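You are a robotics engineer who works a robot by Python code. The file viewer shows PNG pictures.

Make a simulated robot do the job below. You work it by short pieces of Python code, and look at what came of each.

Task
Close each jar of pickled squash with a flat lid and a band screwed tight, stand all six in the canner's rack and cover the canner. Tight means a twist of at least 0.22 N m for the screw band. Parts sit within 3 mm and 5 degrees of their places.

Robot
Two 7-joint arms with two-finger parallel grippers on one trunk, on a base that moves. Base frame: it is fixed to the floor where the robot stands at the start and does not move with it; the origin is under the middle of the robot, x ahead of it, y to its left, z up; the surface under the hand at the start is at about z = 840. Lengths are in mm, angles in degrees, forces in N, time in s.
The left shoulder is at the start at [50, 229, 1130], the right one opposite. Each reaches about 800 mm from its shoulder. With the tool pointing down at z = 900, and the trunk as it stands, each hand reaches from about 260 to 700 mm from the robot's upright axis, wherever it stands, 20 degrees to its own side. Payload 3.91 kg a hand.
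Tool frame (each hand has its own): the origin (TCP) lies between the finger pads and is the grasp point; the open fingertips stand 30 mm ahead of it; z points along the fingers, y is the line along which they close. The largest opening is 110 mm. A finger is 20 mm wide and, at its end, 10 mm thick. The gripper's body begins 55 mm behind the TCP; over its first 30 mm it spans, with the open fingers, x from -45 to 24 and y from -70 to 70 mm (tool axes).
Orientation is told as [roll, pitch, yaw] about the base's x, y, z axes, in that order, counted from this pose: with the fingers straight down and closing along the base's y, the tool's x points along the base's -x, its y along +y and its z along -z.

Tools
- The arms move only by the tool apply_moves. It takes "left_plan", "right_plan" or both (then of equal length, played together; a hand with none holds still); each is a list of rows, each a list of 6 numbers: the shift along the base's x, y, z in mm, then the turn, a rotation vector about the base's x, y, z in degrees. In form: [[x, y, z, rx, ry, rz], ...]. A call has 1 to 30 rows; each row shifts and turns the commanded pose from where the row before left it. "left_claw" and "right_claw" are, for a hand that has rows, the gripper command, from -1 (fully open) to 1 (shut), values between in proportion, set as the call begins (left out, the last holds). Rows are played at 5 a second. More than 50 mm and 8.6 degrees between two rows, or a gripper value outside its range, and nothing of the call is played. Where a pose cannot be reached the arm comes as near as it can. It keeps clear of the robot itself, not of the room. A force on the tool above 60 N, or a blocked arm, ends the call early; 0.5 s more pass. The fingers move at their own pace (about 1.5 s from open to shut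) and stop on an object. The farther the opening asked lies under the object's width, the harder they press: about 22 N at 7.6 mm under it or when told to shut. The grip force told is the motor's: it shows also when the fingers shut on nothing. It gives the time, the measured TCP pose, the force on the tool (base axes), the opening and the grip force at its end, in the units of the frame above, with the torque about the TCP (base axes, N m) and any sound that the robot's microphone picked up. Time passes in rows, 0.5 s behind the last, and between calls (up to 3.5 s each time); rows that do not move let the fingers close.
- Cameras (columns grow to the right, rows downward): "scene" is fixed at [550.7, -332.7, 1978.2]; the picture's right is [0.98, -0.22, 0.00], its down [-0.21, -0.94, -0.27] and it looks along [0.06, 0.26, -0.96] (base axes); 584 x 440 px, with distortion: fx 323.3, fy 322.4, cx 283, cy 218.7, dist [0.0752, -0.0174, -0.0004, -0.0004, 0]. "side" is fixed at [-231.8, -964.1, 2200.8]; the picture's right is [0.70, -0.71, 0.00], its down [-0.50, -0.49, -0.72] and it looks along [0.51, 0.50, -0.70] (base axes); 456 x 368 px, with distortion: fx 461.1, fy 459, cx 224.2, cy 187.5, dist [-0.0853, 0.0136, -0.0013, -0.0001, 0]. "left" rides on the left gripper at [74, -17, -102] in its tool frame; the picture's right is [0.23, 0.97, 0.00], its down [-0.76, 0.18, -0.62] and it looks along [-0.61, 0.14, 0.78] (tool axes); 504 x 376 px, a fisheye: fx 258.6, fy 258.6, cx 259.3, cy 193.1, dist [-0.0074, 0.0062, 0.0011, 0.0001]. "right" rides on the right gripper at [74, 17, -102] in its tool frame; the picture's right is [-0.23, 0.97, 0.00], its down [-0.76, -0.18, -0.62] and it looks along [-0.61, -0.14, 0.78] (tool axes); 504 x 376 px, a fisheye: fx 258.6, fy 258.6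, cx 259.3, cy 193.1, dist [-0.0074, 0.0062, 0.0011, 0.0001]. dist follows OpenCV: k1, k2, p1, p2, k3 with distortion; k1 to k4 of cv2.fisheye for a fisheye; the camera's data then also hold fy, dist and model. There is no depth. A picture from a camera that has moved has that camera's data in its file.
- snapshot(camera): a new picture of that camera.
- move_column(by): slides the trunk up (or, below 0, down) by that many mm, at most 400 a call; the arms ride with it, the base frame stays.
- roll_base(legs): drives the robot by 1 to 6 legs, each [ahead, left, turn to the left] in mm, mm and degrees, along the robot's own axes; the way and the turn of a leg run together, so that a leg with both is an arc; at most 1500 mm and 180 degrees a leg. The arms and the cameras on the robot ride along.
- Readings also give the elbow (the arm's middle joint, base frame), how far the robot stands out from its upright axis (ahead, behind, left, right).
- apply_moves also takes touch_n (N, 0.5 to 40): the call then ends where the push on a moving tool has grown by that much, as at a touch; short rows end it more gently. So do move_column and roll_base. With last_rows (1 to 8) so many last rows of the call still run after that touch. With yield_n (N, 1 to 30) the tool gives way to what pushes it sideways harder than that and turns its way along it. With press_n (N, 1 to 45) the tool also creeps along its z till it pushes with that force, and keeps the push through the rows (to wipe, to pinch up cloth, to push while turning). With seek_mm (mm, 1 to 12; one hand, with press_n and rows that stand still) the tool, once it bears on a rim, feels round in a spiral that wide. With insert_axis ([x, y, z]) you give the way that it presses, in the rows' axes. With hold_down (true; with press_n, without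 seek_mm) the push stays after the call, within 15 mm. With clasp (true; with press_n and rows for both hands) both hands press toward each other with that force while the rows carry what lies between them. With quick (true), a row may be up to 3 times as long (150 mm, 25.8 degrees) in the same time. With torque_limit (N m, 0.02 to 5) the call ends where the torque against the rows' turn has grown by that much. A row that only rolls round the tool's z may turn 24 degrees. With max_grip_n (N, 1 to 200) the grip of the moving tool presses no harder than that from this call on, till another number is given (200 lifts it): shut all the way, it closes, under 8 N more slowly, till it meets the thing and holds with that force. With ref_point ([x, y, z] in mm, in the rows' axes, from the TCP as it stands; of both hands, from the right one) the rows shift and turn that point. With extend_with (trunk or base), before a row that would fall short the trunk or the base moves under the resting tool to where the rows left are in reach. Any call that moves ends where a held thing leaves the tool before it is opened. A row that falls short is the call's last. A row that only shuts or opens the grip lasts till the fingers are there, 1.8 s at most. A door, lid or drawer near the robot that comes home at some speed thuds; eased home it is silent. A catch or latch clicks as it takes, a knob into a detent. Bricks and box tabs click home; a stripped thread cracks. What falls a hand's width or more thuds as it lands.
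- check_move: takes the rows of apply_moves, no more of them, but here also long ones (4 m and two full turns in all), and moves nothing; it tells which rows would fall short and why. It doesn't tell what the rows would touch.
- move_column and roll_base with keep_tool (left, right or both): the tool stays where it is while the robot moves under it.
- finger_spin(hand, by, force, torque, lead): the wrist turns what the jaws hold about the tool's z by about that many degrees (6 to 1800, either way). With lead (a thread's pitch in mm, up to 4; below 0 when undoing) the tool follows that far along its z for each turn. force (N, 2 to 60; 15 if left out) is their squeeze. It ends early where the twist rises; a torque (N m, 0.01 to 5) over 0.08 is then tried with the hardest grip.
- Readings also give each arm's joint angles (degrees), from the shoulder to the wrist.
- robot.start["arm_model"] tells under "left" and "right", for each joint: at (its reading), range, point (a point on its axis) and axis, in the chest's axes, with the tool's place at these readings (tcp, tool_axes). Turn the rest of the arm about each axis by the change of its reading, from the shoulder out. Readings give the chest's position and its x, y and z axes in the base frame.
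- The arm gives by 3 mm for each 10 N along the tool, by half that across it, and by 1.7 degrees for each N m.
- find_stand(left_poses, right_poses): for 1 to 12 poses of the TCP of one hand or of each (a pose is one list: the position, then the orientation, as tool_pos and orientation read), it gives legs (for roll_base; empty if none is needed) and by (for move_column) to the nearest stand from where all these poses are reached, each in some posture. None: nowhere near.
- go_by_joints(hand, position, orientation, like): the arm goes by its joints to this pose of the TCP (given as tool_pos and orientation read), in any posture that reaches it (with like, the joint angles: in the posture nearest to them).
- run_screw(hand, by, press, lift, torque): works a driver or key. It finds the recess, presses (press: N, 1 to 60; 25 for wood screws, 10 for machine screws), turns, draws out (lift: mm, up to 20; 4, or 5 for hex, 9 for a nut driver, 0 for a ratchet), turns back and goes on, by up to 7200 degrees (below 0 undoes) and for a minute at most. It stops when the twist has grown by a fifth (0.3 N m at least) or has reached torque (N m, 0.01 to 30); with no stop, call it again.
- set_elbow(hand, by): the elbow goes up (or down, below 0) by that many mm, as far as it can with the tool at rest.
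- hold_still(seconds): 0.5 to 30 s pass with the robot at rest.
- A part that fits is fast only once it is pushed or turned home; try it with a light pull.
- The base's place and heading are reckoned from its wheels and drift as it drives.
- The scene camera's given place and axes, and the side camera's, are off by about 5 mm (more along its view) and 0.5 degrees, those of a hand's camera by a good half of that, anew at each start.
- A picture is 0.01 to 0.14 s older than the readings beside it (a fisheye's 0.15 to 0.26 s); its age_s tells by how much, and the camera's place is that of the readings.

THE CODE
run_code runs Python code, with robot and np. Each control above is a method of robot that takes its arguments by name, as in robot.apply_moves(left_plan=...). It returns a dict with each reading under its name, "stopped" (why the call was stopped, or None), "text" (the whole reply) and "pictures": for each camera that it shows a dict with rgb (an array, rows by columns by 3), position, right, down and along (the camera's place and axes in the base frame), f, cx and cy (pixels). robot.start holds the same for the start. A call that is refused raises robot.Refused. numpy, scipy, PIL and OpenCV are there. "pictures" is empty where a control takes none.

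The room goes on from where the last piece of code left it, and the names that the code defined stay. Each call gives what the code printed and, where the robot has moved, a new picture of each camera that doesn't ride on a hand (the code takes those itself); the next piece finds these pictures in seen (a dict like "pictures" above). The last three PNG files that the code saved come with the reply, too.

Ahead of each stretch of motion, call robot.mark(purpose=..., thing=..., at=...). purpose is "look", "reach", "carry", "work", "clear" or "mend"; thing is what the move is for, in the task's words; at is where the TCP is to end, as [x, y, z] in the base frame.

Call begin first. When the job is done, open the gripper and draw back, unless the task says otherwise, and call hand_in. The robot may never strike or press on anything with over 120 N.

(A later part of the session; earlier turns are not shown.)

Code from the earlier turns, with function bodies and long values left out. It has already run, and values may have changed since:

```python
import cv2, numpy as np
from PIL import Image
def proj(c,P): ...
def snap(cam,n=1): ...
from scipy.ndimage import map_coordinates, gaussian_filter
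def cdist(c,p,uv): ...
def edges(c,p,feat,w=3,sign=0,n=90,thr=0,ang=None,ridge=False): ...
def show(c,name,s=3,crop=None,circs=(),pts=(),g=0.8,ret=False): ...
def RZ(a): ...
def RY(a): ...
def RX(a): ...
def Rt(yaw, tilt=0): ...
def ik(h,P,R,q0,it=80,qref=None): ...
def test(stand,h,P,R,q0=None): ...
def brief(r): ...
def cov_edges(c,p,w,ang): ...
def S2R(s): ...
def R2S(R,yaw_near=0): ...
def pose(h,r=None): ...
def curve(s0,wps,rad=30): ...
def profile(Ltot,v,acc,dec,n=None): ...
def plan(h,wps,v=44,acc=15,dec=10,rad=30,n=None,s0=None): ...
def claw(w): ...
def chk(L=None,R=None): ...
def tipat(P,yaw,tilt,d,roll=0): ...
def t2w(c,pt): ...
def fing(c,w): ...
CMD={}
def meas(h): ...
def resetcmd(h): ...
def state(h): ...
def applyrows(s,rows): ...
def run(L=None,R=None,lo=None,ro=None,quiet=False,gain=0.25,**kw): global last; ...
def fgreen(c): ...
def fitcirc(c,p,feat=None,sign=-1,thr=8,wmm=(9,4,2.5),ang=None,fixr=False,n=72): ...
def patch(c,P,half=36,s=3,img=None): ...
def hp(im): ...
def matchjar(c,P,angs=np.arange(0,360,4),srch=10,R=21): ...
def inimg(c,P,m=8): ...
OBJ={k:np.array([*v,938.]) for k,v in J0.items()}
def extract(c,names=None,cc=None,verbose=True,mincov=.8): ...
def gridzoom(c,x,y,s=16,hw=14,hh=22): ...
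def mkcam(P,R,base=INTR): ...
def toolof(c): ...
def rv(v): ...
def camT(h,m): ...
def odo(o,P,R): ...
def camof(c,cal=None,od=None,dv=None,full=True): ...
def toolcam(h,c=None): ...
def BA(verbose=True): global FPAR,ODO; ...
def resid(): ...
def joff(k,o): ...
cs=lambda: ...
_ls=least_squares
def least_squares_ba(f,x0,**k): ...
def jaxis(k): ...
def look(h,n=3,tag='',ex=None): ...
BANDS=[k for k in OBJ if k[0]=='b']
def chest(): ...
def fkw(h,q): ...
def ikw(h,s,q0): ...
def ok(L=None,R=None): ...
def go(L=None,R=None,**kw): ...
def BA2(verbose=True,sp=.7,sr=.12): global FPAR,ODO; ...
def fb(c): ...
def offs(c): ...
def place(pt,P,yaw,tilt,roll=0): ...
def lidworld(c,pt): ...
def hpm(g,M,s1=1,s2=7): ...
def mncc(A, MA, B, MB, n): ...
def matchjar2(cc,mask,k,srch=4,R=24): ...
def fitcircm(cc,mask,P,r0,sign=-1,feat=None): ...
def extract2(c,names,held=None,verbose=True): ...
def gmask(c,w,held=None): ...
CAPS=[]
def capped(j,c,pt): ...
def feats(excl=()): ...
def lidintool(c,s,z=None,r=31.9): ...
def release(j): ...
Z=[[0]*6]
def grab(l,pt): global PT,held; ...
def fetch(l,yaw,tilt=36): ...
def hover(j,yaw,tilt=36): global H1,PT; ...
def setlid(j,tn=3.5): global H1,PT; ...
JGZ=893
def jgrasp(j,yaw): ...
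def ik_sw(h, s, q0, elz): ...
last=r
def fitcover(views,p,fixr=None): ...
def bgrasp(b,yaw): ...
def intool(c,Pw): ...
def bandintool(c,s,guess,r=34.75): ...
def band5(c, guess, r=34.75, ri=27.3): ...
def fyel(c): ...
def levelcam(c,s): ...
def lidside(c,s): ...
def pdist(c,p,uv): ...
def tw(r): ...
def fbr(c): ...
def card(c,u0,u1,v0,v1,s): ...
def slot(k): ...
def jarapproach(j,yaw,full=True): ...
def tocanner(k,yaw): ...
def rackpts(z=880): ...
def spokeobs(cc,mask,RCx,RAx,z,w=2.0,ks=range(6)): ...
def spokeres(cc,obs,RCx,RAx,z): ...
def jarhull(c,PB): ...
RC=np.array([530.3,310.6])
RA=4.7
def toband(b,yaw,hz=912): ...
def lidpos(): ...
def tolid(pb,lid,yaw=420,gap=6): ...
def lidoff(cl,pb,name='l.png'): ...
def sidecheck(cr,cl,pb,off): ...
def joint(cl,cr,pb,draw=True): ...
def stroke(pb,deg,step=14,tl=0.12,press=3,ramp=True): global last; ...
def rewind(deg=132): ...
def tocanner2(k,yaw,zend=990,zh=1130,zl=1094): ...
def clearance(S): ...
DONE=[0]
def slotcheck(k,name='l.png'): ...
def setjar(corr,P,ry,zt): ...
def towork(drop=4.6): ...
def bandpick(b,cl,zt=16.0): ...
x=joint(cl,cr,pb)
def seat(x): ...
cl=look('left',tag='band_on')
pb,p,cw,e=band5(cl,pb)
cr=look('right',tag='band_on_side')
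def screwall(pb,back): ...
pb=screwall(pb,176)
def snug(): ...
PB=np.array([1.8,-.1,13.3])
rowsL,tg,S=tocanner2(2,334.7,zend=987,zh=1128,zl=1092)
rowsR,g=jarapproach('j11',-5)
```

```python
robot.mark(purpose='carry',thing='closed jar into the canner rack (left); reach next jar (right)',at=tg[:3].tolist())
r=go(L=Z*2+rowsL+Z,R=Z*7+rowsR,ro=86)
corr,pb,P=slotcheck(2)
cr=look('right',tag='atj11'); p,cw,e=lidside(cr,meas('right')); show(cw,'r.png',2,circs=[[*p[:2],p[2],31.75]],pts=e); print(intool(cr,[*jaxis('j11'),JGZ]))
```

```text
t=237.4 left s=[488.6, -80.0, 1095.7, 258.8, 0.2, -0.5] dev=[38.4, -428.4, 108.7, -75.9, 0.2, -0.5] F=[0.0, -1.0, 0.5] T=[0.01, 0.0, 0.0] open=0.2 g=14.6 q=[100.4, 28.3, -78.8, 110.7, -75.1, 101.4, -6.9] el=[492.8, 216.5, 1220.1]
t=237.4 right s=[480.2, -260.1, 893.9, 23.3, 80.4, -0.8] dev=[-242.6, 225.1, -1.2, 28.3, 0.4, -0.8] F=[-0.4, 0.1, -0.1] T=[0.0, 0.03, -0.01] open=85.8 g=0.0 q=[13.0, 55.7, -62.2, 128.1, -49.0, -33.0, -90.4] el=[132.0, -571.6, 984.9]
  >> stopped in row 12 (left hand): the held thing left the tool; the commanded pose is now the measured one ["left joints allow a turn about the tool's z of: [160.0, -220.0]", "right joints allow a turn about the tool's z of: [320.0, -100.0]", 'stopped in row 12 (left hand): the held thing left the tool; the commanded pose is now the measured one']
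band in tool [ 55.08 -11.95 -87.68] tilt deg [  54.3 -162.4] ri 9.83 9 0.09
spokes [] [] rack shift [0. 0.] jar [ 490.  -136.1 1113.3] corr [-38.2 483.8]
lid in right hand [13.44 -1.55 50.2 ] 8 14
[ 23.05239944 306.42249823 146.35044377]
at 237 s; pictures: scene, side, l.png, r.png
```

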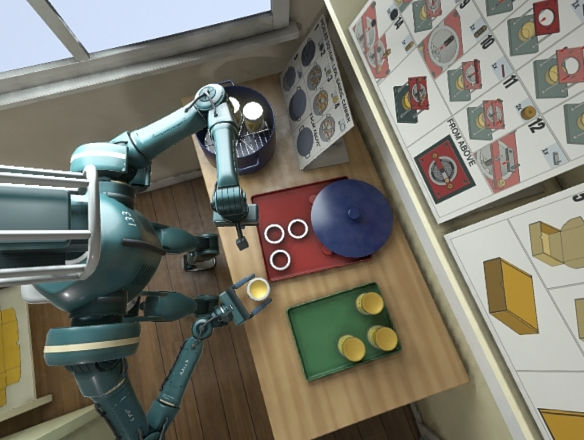

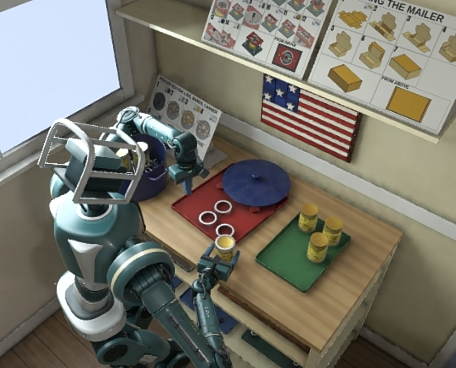

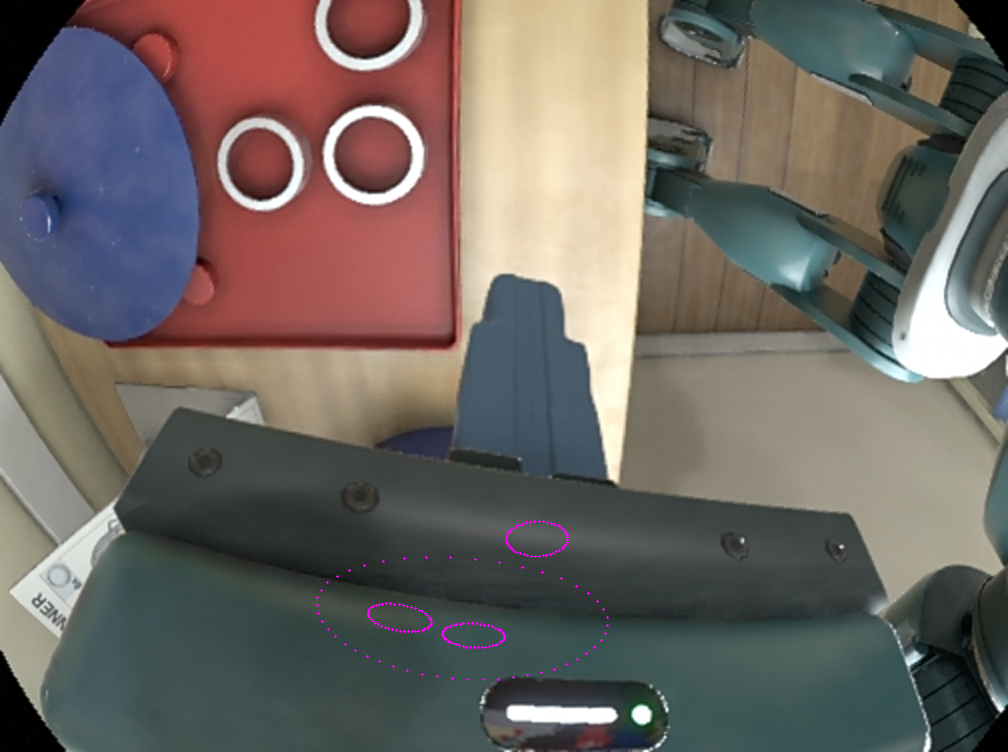

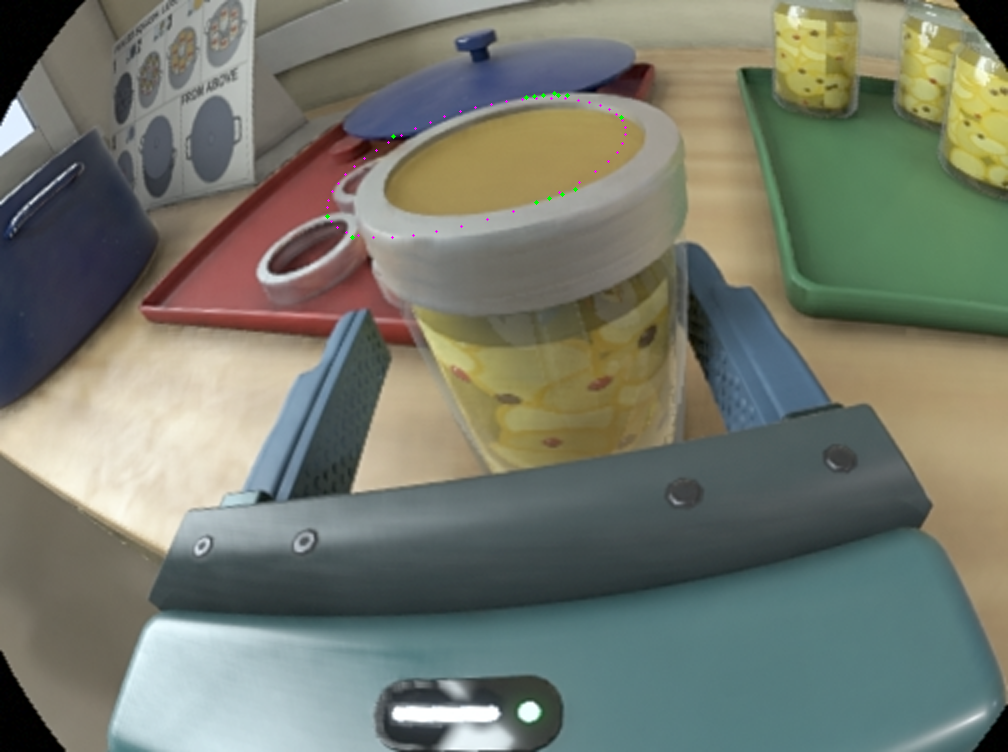

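```python
print(r['text'])
mr=meas('right'); cw,RR=levelcam(cr,mr); q=np.r_[RZ(mr[3])@[15,-6,0]]; q[2]=943.6-mr[2]; ri=27.6
for w in (12,6,3,2):
    e=edges(cw,[*q,ri],fyel(cw),w,-1,n=72,thr=5)
    rr=_ls(lambda x:np.r_[cdist(cw,[*x,ri],e),(x[2]-(943.6-mr[2]))*.5],q,loss='cauchy',f_scale=.3); q=rr.x
JP=mr[:3]+q; print('jar top',JP.round(1),'in hand',(RZ(-mr[3])@q).round(1),np.median(np.abs(rr.fun)))
show(cw,'r.png',3,crop=(130,20,390,260),circs=[[*q,ri],[*q,34.75]],pts=e)
sc=seen['scene']['rgb']; Image.fromarray(cv2.resize(sc[230:350,190:330],None,fx=6,fy=6,interpolation=cv2.INTER_CUBIC)).save('s.png')
```

```text
time: 237.4
left_tool_pos: [488.6, -80.0, 1095.7]
left_orientation: [0.5, 0.2, 78.8]
left_contact_force: [0.0, -1.0, 0.5]
left_torque: [0.01, 0.0, 0.0]
left_opening: 0.2
left_grasp_force: 14.6
left_joint angles: [100.4, 28.3, -78.8, 110.7, -75.1, 101.4, -6.9]
left_elbow: [492.8, 216.5, 1220.1]
right_tool_pos: [480.2, -260.1, 893.9]
right_orientation: [0.8, 80.4, -156.7]
right_contact_force: [-0.4, 0.1, -0.1]
right_torque: [0.0, 0.03, -0.01]
right_opening: 85.8
right_grasp_force: 0.0
right_joint angles: [13.0, 55.7, -62.2, 128.1, -49.0, -33.0, -90.4]
right_elbow: [132.0, -571.6, 984.9]
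left joints allow a turn about the tool's z of: [160.0, -220.0]
right joints allow a turn about the tool's z of: [320.0, -100.0]
trunk travel left (down, up): [-388.0, 115.0]
robot x, y, heading: [109.4, -85.1, -9.3]
stands out: [448.0, 295.0, 419.0, 542.0]
chest position: [110.7, -84.1, 1165.9]
chest axes: [[0.9861, -0.1664, -0.0008], [0.1664, 0.9861, 0.0008], [0.0007, -0.001, 1.0]]
stops so far: 1
stopped in row 12 (left hand): the held thing left the tool; the commanded pose is now the measured one
jar top [ 489.6 -266.9  947.1] in hand [  5.9 -10.   53.2] 0.2568496680429515
at 237 s; pictures: r.png, s.png
```

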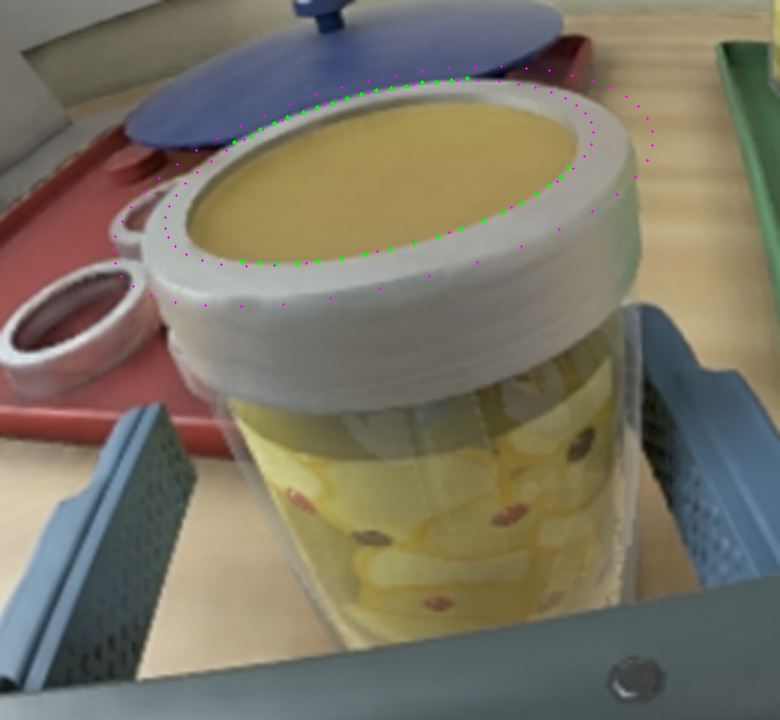

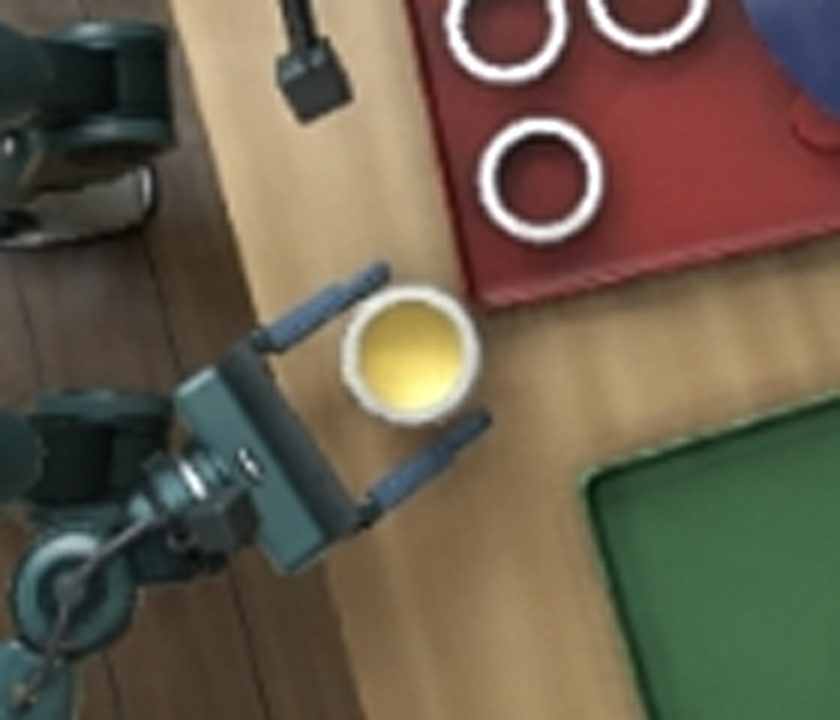

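```python
cr=look('right',tag='slipped'); mr=meas('right'); cw,RR=levelcam(cr,mr); q=np.r_[RZ(mr[3])@[13,-8,0]]; q[2]=943.6-mr[2]; a0=mr[3]
fb=gaussian_filter(cr['rgb'][...,2].astype(float),.5); fr=gaussian_filter(cr['rgb'][...,0].astype(float),.5)
for w in (6,4,2):
    e1=edges(cw,[*q,27.6],fyel(cw),w,-1,thr=5,ang=a0+np.arange(100,260,5))
    e2=edges(cw,[*q,34.75],fr,w,-1,thr=5,ang=a0+np.arange(-30,50,4))
    e3=edges(cw,[*q[:2],q[2]-2,27.6],fyel(cw),w,-1,thr=5,ang=a0+np.arange(-70,70,5))
    rr=_ls(lambda x:np.r_[cdist(cw,[*x,27.6],e1),cdist(cw,[*x,34.75],e2),cdist(cw,[*x[:2],x[2]-2,27.6],e3)],q,loss='cauchy',f_scale=.3); q=rr.x
JP=mr[:3]+q; print('jar top',JP.round(1),'in hand',(RZ(-mr[3])@q).round(1),np.median(np.abs(rr.fun)))
show(cw,'r.png',3,crop=(130,20,390,260),circs=[[*q,27.6],[*q,34.75],[*q[:2],q[2]-16.3,34.75],[*q[:2],q[2]-60,36]])
c=snap('scene',3); c['stand']=-1; c['hand']='scene'; cs=camof(c)
uv=proj(cs,JP)[0] if np.ndim(proj(cs,JP))>1 else proj(cs,JP); print(uv)
show(cs,'s.png',8,crop=(210,250,300,330),circs=[[*JP,34.75],[*OBJ['b02'],34.75]])
```

```text
jar top [ 497.  -263.6  942.7] in hand [14.  -9.8 48.8] 0.15375203660985903
[259.22141101 290.74791926]
at 237 s; pictures: r.png, s.png
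```

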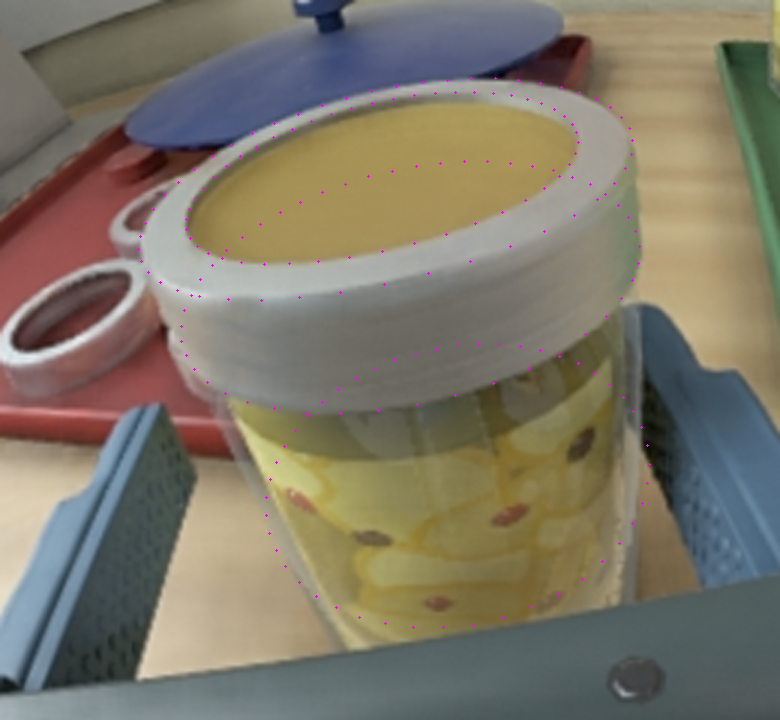

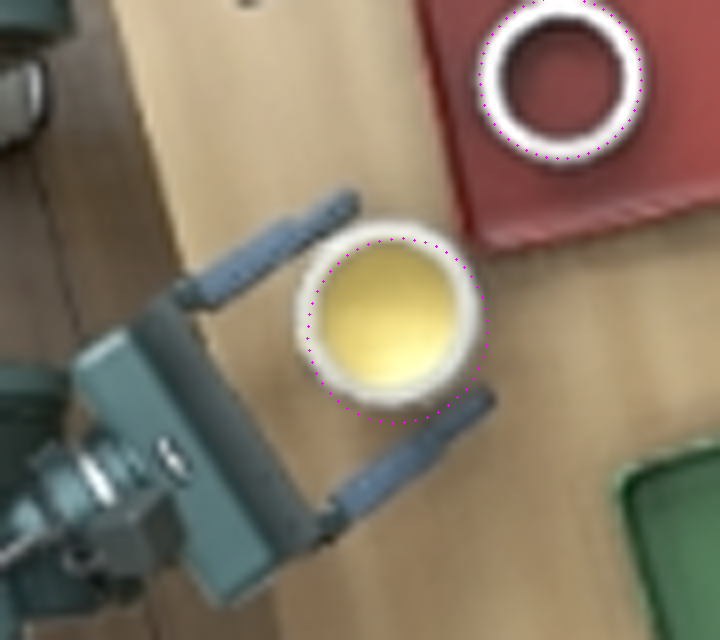

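```python
resetcmd('left'); resetcmd('right'); CMD['left'][4:]=0
h=np.array([494,-260,998,280,0,0.]); h2=h+[0,0,45,-2,0,0]
rows,S=plan('left',[h2,h],v=36,acc=8,dec=6,rad=40); print(len(rows))
robot.mark(purpose='mend',thing='closed jar that slipped from the fingers',at=h[:3].tolist())
r=go(L=rows+Z,lo=82)
cl=look('left',tag='over_slipped'); g=intool(cl,[494,-260,943.5]); print(g)
cr=look('right',tag='slipped2'); show(camof(cr),'r.png',2)
pb,p,cw,e=band5(cl,g); show(cw,'l.png',3,crop=(130,20,390,260),pts=e,circs=[[*p[:3],34.75]])
P,R=camof(cl)['tool']; print(P+R@pb)
c=snap('scene',3); c['stand']=-1; c['hand']='scene'; cs=camof(c); show(cs,'s.png',8,crop=(210,250,300,330),circs=[[*(P+R@pb),34.75]])
```

```text
11
t=239.9 left s=[493.4, -260.9, 998.1, 279.2, 0.1, -0.5] dev=[-0.6, -0.9, 0.1, -0.8, 0.1, -0.5] F=[0.0, 0.4, 0.0] T=[-0.04, 0.0, 0.01] open=82.5 g=0.1 q=[93.3, -4.0, -89.9, 80.1, -86.2, 90.3, 12.9] el=[492.9, 46.0, 1183.1]
  >> None ["left joints allow a turn about the tool's z of: [180.0, -160.0]"]
[-0.28031714 -0.2215768  54.14910391]
band in tool [-2.33 -2.53 55.5 ] tilt deg [ 0.1 -0.4] ri 27.17 128 0.19
[ 495.92741931 -257.60235919  942.13781748]
at 240 s; pictures: scene, side, r.png, l.png, s.png
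```

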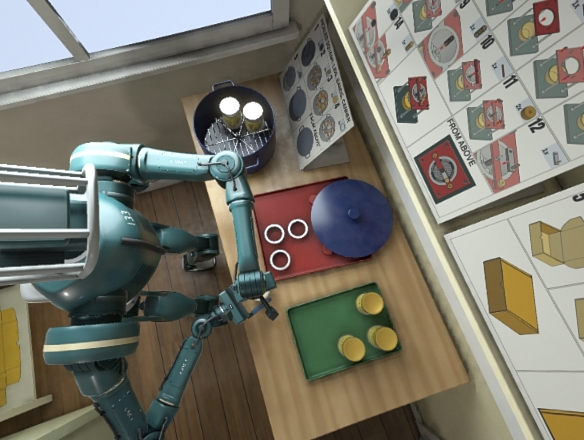

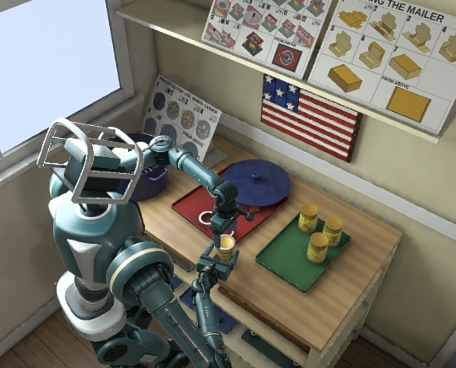

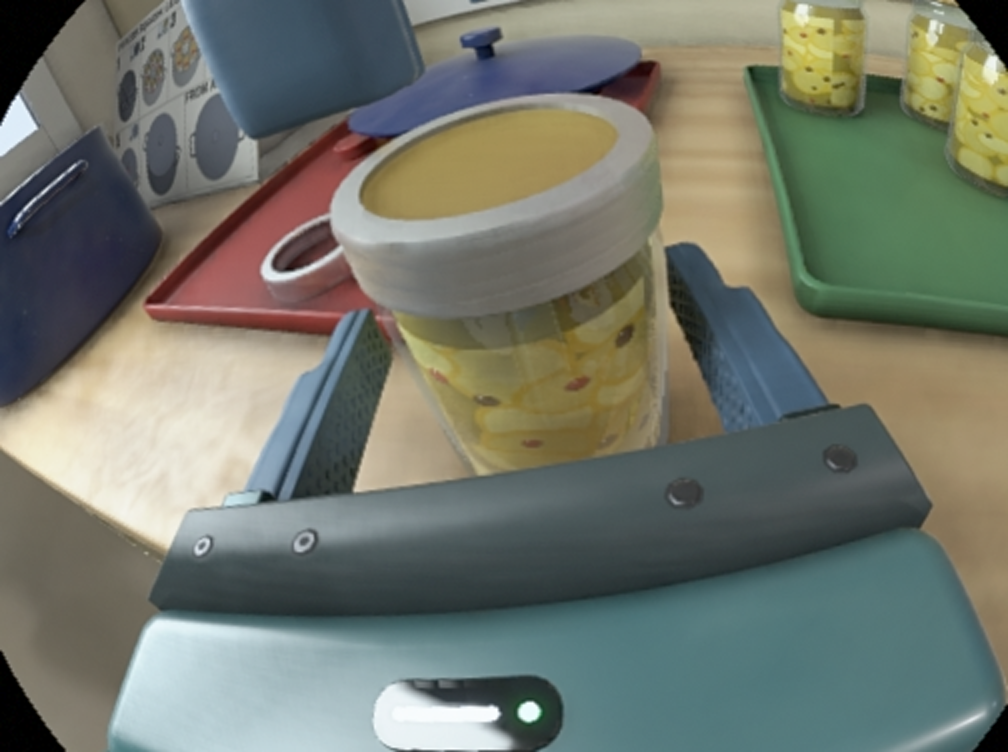

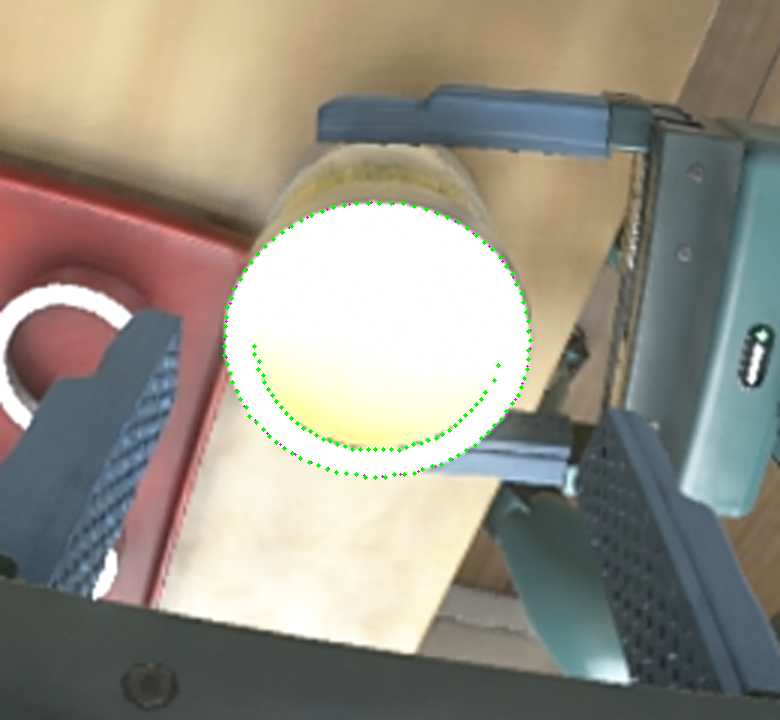

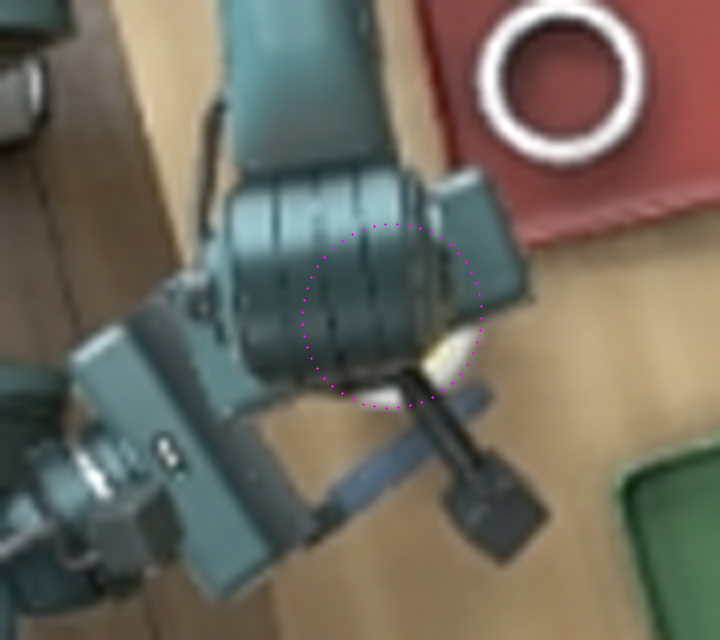

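```python
zz=55.0; pb2=pb+(zz-pb[2])*np.array([-74,17,pb[2]+102])/(pb[2]+102); d=R@pb2+[0,0,16]; tg=state('left'); tg[:3]+=d; print(d)
rows,S=plan('left',[tg+[0,0,18,0,0,0],tg],v=14,acc=6,dec=4,rad=10)
robot.mark(purpose='mend',thing='closed jar that slipped from the fingers',at=tg[:3].tolist())
r=go(L=rows); r=go(L=Z,lo=0,max_grip_n=200)
cl=look('left',tag='regrip_j10'); pb,p,cw,e=band5(cl,[0,0,16]); show(cw,'l.png',3,crop=(150,40,370,260),pts=e)
cr=look('right',tag='regrip_j10'); show(camof(cr),'r.png',2)
```

```text
[  1.92265435   2.39605682 -39.01454686]
t=241.3 left s=[494.9, -256.1, 960.6, 279.2, 0.1, -0.5] dev=[-1.0, 1.5, 1.6, -0.8, 0.1, -0.5] F=[0.2, -0.5, -0.3] T=[0.02, 0.02, -0.02] open=82.5 g=0.1 q=[89.9, -3.4, -93.0, 80.6, -89.2, 86.9, 12.7] el=[495.9, 46.5, 1166.2]
  >> None ["left joints allow a turn about the tool's z of: [180.0, -160.0]"]
t=242.4 left s=[494.6, -256.4, 960.4, 279.7, 0.1, -0.1] dev=[-1.3, 1.2, 1.4, -0.3, 0.1, -0.1] F=[-1.1, -1.0, -0.5] T=[0.02, 0.05, -0.02] open=70.8 g=21.6 q=[90.0, -3.4, -93.1, 80.8, -89.4, 86.8, 13.4] el=[494.8, 43.6, 1167.4]
  >> None ["left joints allow a turn about the tool's z of: [180.0, -160.0]"]
band in tool [ 0.28 -0.12 14.65] tilt deg [ 0.  -0.4] ri 27.52 107 0.21
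at 242 s; pictures: scene, side, l.png, r.png
```

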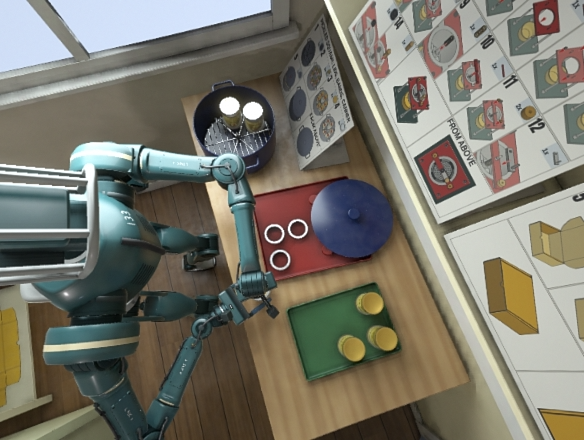

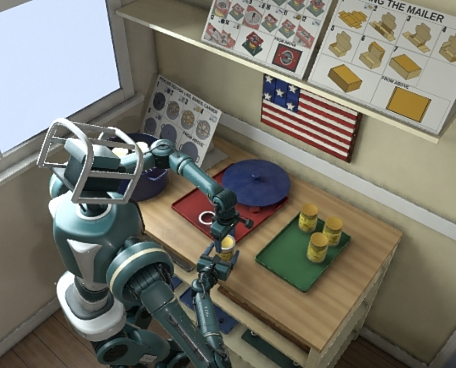

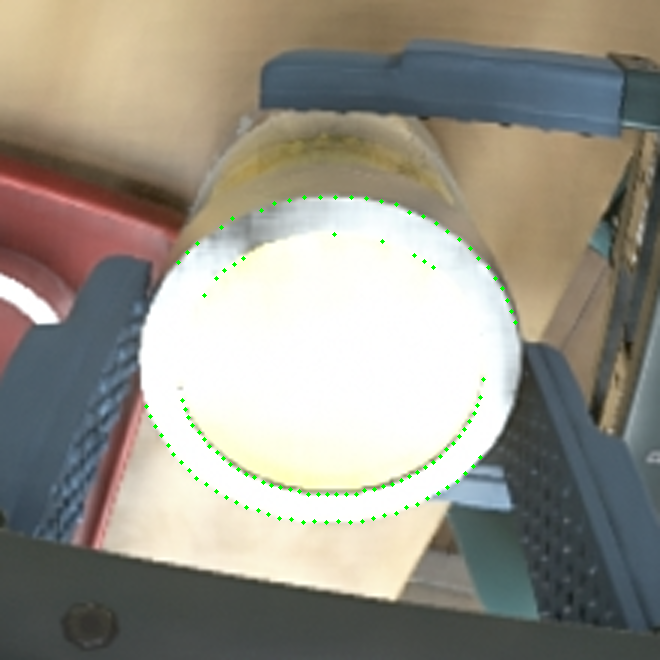

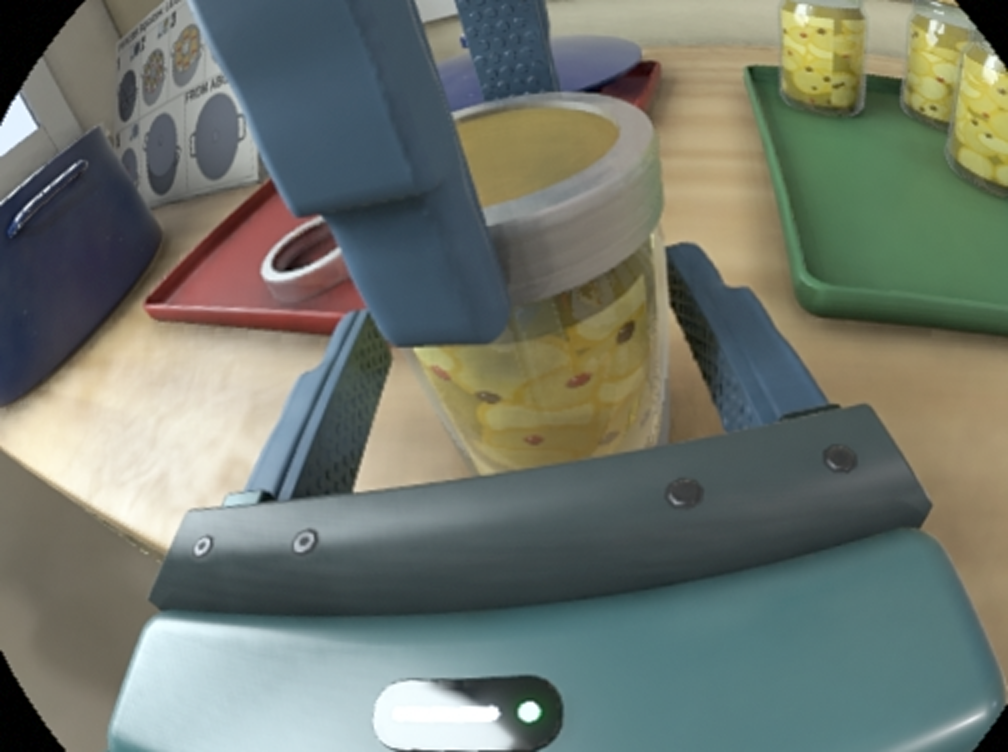

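```python
robot.mark(purpose='mend',thing='closed jar that slipped from the fingers',at=(state('left')[:3]+[0,0,22]).tolist())
r=go(L=[[0,0,z,0,0,0] for z in(3,6,8,5)]+Z*2)
cl=look('left',tag='lifted_j10'); pb,p,cw,e=band5(cl,[0,0,16]); show(cw,'l.png',3,crop=(150,40,370,260),pts=e)
cr=look('right',tag='lifted_j10'); show(camof(cr),'r.png',2); print(r['left_mean force'])
```

```text
t=243.7 left s=[496.7, -256.2, 980.9, 279.7, 0.2, -0.1] dev=[0.8, 1.4, -0.1, -0.3, 0.2, -0.1] F=[-0.2, -0.9, -3.4] T=[0.02, -0.03, -0.03] open=70.8 g=22.3 q=[92.0, -3.3, -91.3, 80.9, -87.8, 88.7, 13.3] el=[494.2, 44.2, 1173.2]
  >> None ["left joints allow a turn about the tool's z of: [180.0, -160.0]"]
band in tool [ 0.32 -0.12 14.31] tilt deg [-0.3 -0.5] ri 27.36 102 0.2
[0.13, 0.96, -4.09]
at 244 s; pictures: scene, side, l.png, r.png
```

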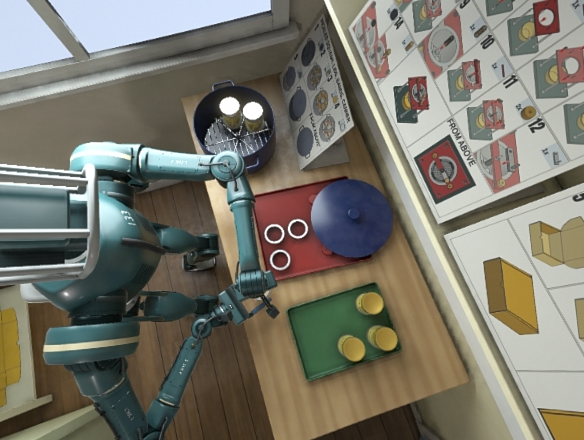

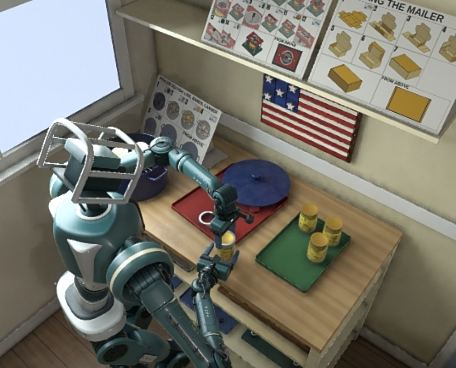

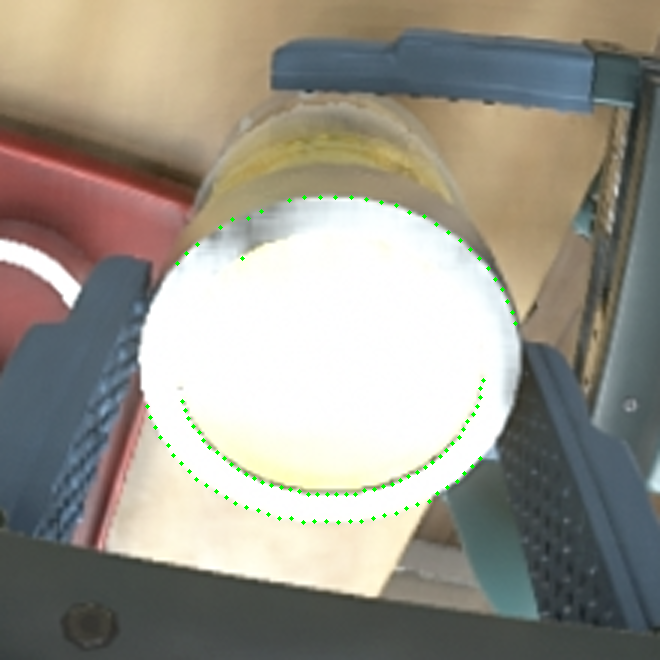

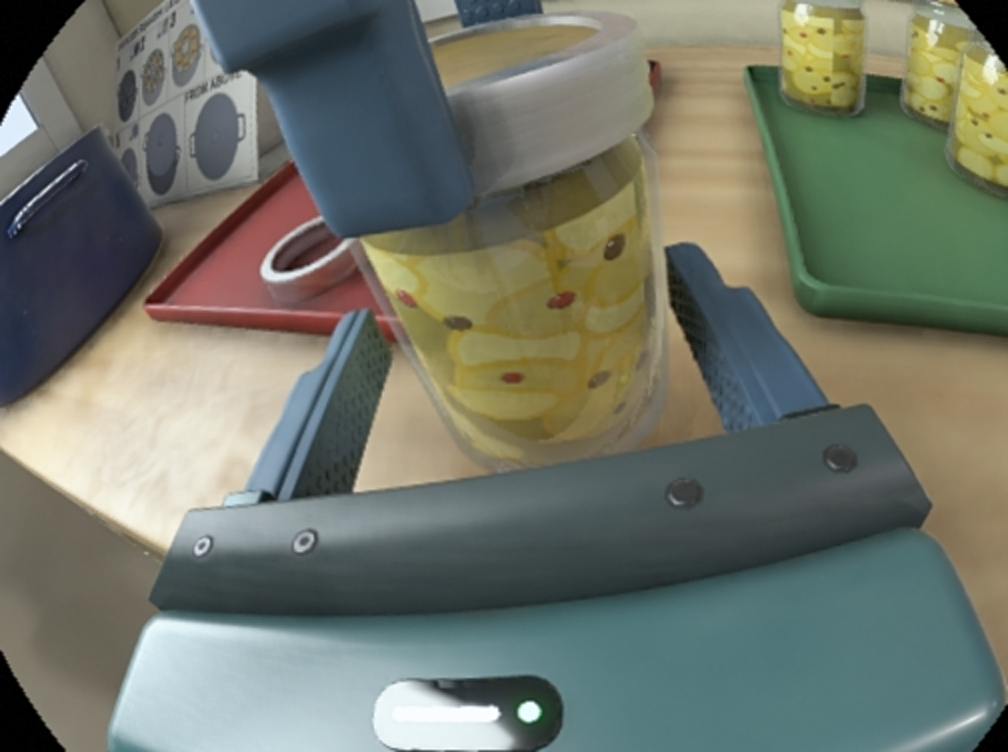

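```python
def tocanner2(k,yaw,zend=990,zh=1131,zl=1094):
    s=state('left'); sp=slot(k); pl=lambda P,y:place(np.array([PB[0],PB[1],0]),P,y,0)
    up=s.copy(); up[2]=1062; up[4:]=0; dn=pl([*sp,zend],yaw)
    if k in(1,2,3):
        ent=np.r_[RC+([(sp[0]-RC[0])*.45,-72] if k<3 else [-12,-76]),zh]
        m=np.r_[s[0]+(ent[0]-s[0])*.5,45,zh+6,s[3]+(yaw-s[3])*.55,0,0]
        wps=[up,m,pl(ent,s[3]+(yaw-s[3])*.82),pl([*sp,zl],yaw),dn]; rad=[40,110,30 if k<3 else 18,20]
    else:
        m=np.r_[s[0]+(sp[0]-s[0])*.5,45,zh+6,s[3]+(yaw-s[3])*.62,0,0]
        wps=[up,m,pl([*sp,zh],yaw),dn]; rad=[40,110,18]
    rows,S=plan('left',wps,v=40,acc=7,dec=5,rad=rad); return rows,dn,S
PB=np.array([-.3,-.1,15.8]); CMD['right'][4:]=[80,0]
rowsL,tg,S=tocanner2(2,334.7); print(len(rowsL)); assert clearance(S)>9
rowsR,g=jarapproach('j11',-5); print(len(rowsR),S[:6,2].round())
robot.mark(purpose='carry',thing='closed jar into the canner rack (left); reach next jar (right)',at=tg[:3].tolist())
r=go(L=rowsL+Z,R=Z*5+rowsR)
assert not r['stopped']
corr,pb,P=slotcheck(2)
cr=look('right',tag='atj11'); p,cw,e=lidside(cr,meas('right')); show(cw,'r.png',2,circs=[[*p[:2],p[2],31.75]],pts=e); print(intool(cr,[*jaxis('j11'),JGZ]))
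```

```text
Traceback (most recent call last):
  File "code116", line 13, in <module>
    rowsL,tg,S=tocanner2(2,334.7); print(len(rowsL)); assert clearance(S)>9
               ~~~~~~~~~^^^^^^^^^
  File "code116", line 2, in tocanner2
    s=state('left'); sp=slot(k); pl=lambda P,y:place(np.array([PB[0],PB[1],0]),P,y,0)
                        ~~~~^^^
  File "code80", line 3, in slot
    def slot(k): a=np.radians(RA+30+60*k); return RC+RR*np.array([np.cos(a),np.sin(a)])
                                                     ~~^~~~~~~~~~~~~~~~~~~~~~~~~~~~~~~~
ValueError: operands could not be broadcast together with shapes (3,3) (2,)
at 244 s; pictures: none, as the robot has not moved
```

```python
RR=86.8; print(RC,RA,slot(2))
rowsL,tg,S=tocanner2(2,334.7); print(len(rowsL)); assert clearance(S)>9
rowsR,g=jarapproach('j11',-5); print(len(rowsR),S[:6,2].round())
robot.mark(purpose='carry',thing='closed jar into the canner rack (left); reach next jar (right)',at=tg[:3].tolist())
r=go(L=rowsL+Z,R=Z*5+rowsR)
assert not r['stopped']
corr,pb,P=slotcheck(2)
cr=look('right',tag='atj11'); p,cw,e=lidside(cr,meas('right')); show(cw,'r.png',2,circs=[[*p[:2],p[2],31.75]],pts=e); print(intool(cr,[*jaxis('j11'),JGZ]))
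```

```text
[530.3 310.6] 4.7 [451.82563469 347.69466254]
26
clear of rim 12.0 of jars 14.7
18 [ 988. 1002. 1022. 1049. 1070. 1080.]
t=249.2 left s=[451.6, 348.3, 990.3, 334.1, 0.3, -0.3] dev=[-0.5, 0.8, 0.3, -0.6, 0.3, -0.3] F=[-0.8, -0.4, -4.1] T=[0.0, 0.0, 0.01] open=70.8 g=21.7 q=[96.9, 109.1, -93.2, 121.5, -89.9, 93.7, -4.0] el=[168.8, 441.9, 1157.1]
t=249.2 right s=[721.9, -482.4, 895.7, -5.5, 80.6, -0.2] dev=[-0.9, 2.8, 0.6, -0.5, 0.6, -0.2] F=[-0.8, 0.8, -0.5] T=[0.02, 0.03, -0.01] open=85.8 g=0.0 q=[38.8, 41.4, -53.4, 77.2, -33.4, -22.4, -87.4] el=[251.1, -533.8, 985.3]
  >> None ["left joints allow a turn about the tool's z of: [160.0, -170.0]", "right joints allow a turn about the tool's z of: [320.0, -150.0]"]
band in tool [ 0.3  -0.14 14.65] tilt deg [-0.5  0.1] ri 27.68 141 0.2
spokes [2, 2, 2, 3, 3, 3, 4] [-0.5 -0.3  0.1 -1.6 -1.4 -1.5 -1.3] rack shift [-0.7  1.4] jar [453.1 347.7 905.1] corr [-1.9  1.3]
lid in right hand [12.89 -1.06 49.39] 54 65
[-0.26467361  0.94114413 13.0615948 ]
at 249 s; pictures: scene, side, l.png, r.png
```

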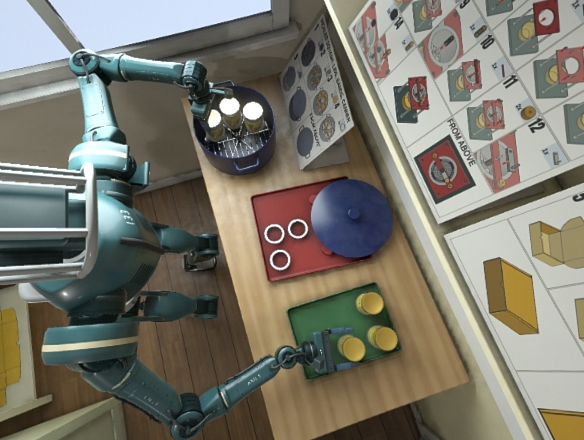

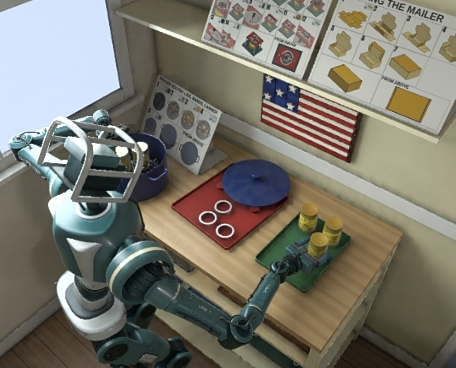

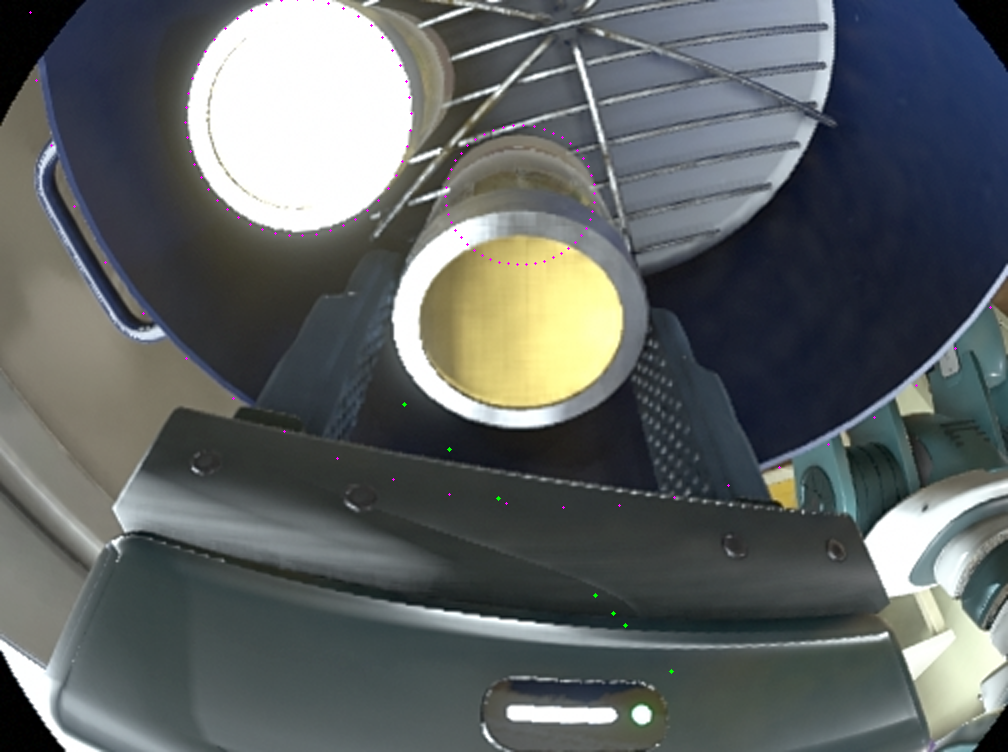

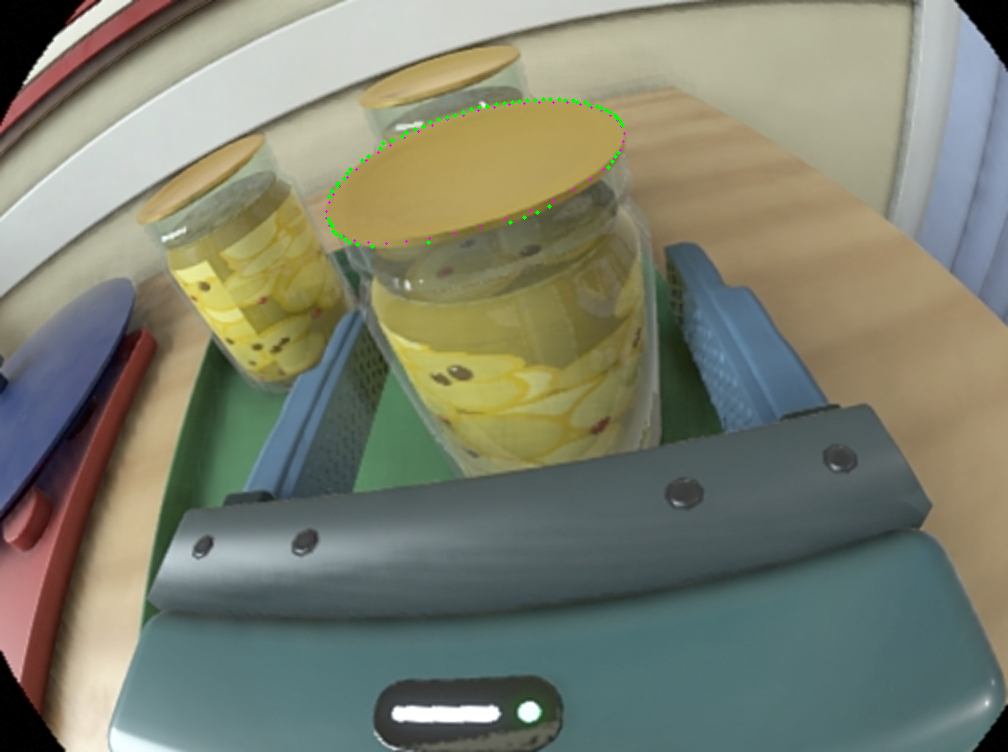

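```python
r=setjar(corr*.85,P,-1.1,970.3)
cr=look('right',tag='heldj11'); p,cw,e=lidside(cr,meas('right'))
```

```text
t=250.5 left s=[450.3, 351.0, 970.7, 334.1, 0.3, -0.3] dev=[-0.1, 2.4, 0.1, -0.6, 0.3, -0.3] F=[0.4, 0.6, -2.5] T=[0.04, 0.04, 0.0] open=70.8 g=21.5 q=[96.3, 109.8, -96.1, 121.5, -91.6, 90.7, -4.5] el=[161.8, 443.5, 1159.0]
t=250.5 right s=[722.3, -484.8, 895.8, -5.1, 80.5, -0.5] dev=[-0.5, 1.5, 0.7, -0.1, 0.5, -0.5] F=[-0.4, 0.4, -0.9] T=[-0.03, -0.02, 0.0] open=69.1 g=21.8 q=[39.1, 41.6, -53.6, 77.2, -33.0, -22.4, -87.6] el=[250.8, -535.9, 988.1]
  >> None ["left joints allow a turn about the tool's z of: [160.0, -170.0]", "right joints allow a turn about the tool's z of: [320.0, -150.0]"]
lid in right hand [1.207e+01 1.000e-02 4.959e+01] 60 73
at 250 s; pictures: scene, side
```

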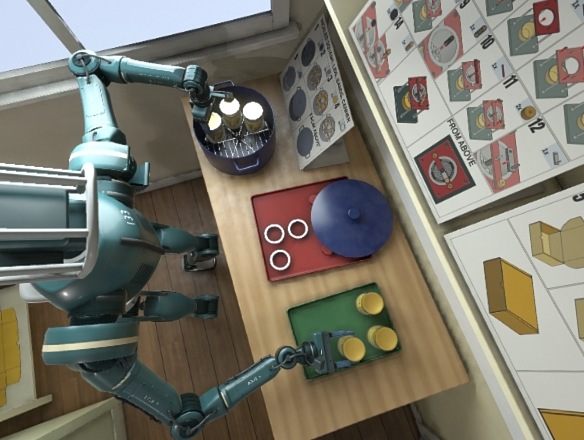

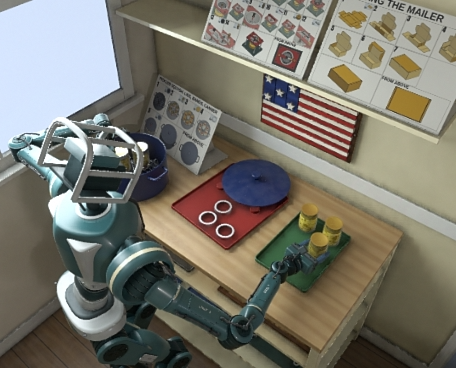

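```python
DONE.append(2); CAPS.remove('c11')
rowsL,h,SL=toband('b02',403); rowsR,wk,SR=towork(); print(len(rowsL),len(rowsR)); print(SL[-8:].round())
robot.mark(purpose='reach',thing='screw band (left); next jar to the work spot (right)',at=h[:3].tolist())
r=go(L=[[0,0,-.4,0,0,0]]+Z*3+rowsL+Z,R=rowsR,lo=82)
cl=look('left',tag='over_b02'); extract2(cl,BANDS); ccl=camof(cl); print(intool(cl,OBJ['b02']))
show(ccl,'l.png',2,circs=[[*OBJ[b],34.75] for b in BANDS])
rows,tg=bandpick('b02',cl); print(tg)
```

```text
21 22
[[ 558.  -42. 1010.  394.    0.    0.]
 [ 565.  -80.  997.  396.    0.    0.]
 [ 572. -118.  984.  399.    0.    0.]
 [ 578. -149.  972.  401.    0.    0.]
 [ 582. -167.  952.  403.    0.    0.]
 [ 582. -170.  932.  403.    0.    0.]
 [ 582. -170.  919.  403.    0.    0.]
 [ 582. -170.  912.  403.    0.    0.]]
t=255.7 left s=[582.9, -168.9, 910.9, 402.5, -0.0, -0.2] dev=[0.9, 0.9, -0.7, -0.5, 0.0, -0.2] F=[-0.6, -0.6, 0.4] T=[0.0, 0.02, -0.01] open=82.1 g=0.1 q=[85.1, 10.6, -95.6, 79.8, -93.8, 82.5, 121.7] el=[504.5, 118.8, 1139.7]
t=255.7 right s=[472.9, -220.7, 891.0, 27.9, 80.4, -0.6] dev=[-0.4, 0.5, 0.5, -0.1, 0.4, -0.6] F=[0.5, 1.0, -3.4] T=[0.04, 0.03, 0.0] open=69.1 g=22.2 q=[15.8, 51.4, -67.0, 127.2, -48.3, -32.3, -94.1] el=[144.2, -556.8, 970.1]
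  >> None ["left joints allow a turn about the tool's z of: [290.0, -50.0]", "right joints allow a turn about the tool's z of: [300.0, -120.0]"]
over_b02 {'b01': ([1.14, -0.67], 46), 'b02': ([1.42, 1.37], 72)}
[-1.03200589 -0.07216991 50.86918722]
band in tool [-1.05  0.39 55.26] tilt deg [-0.  -0.3] ri 27.86 178 0.15
model [-1.  -0.1 50.9] shift [  0.2  -0.2 -37.1] 5
[ 582.22491864 -170.00142535  874.53957826  403.002         0.
    0.        ]
at 256 s; pictures: scene, side, l.png
```

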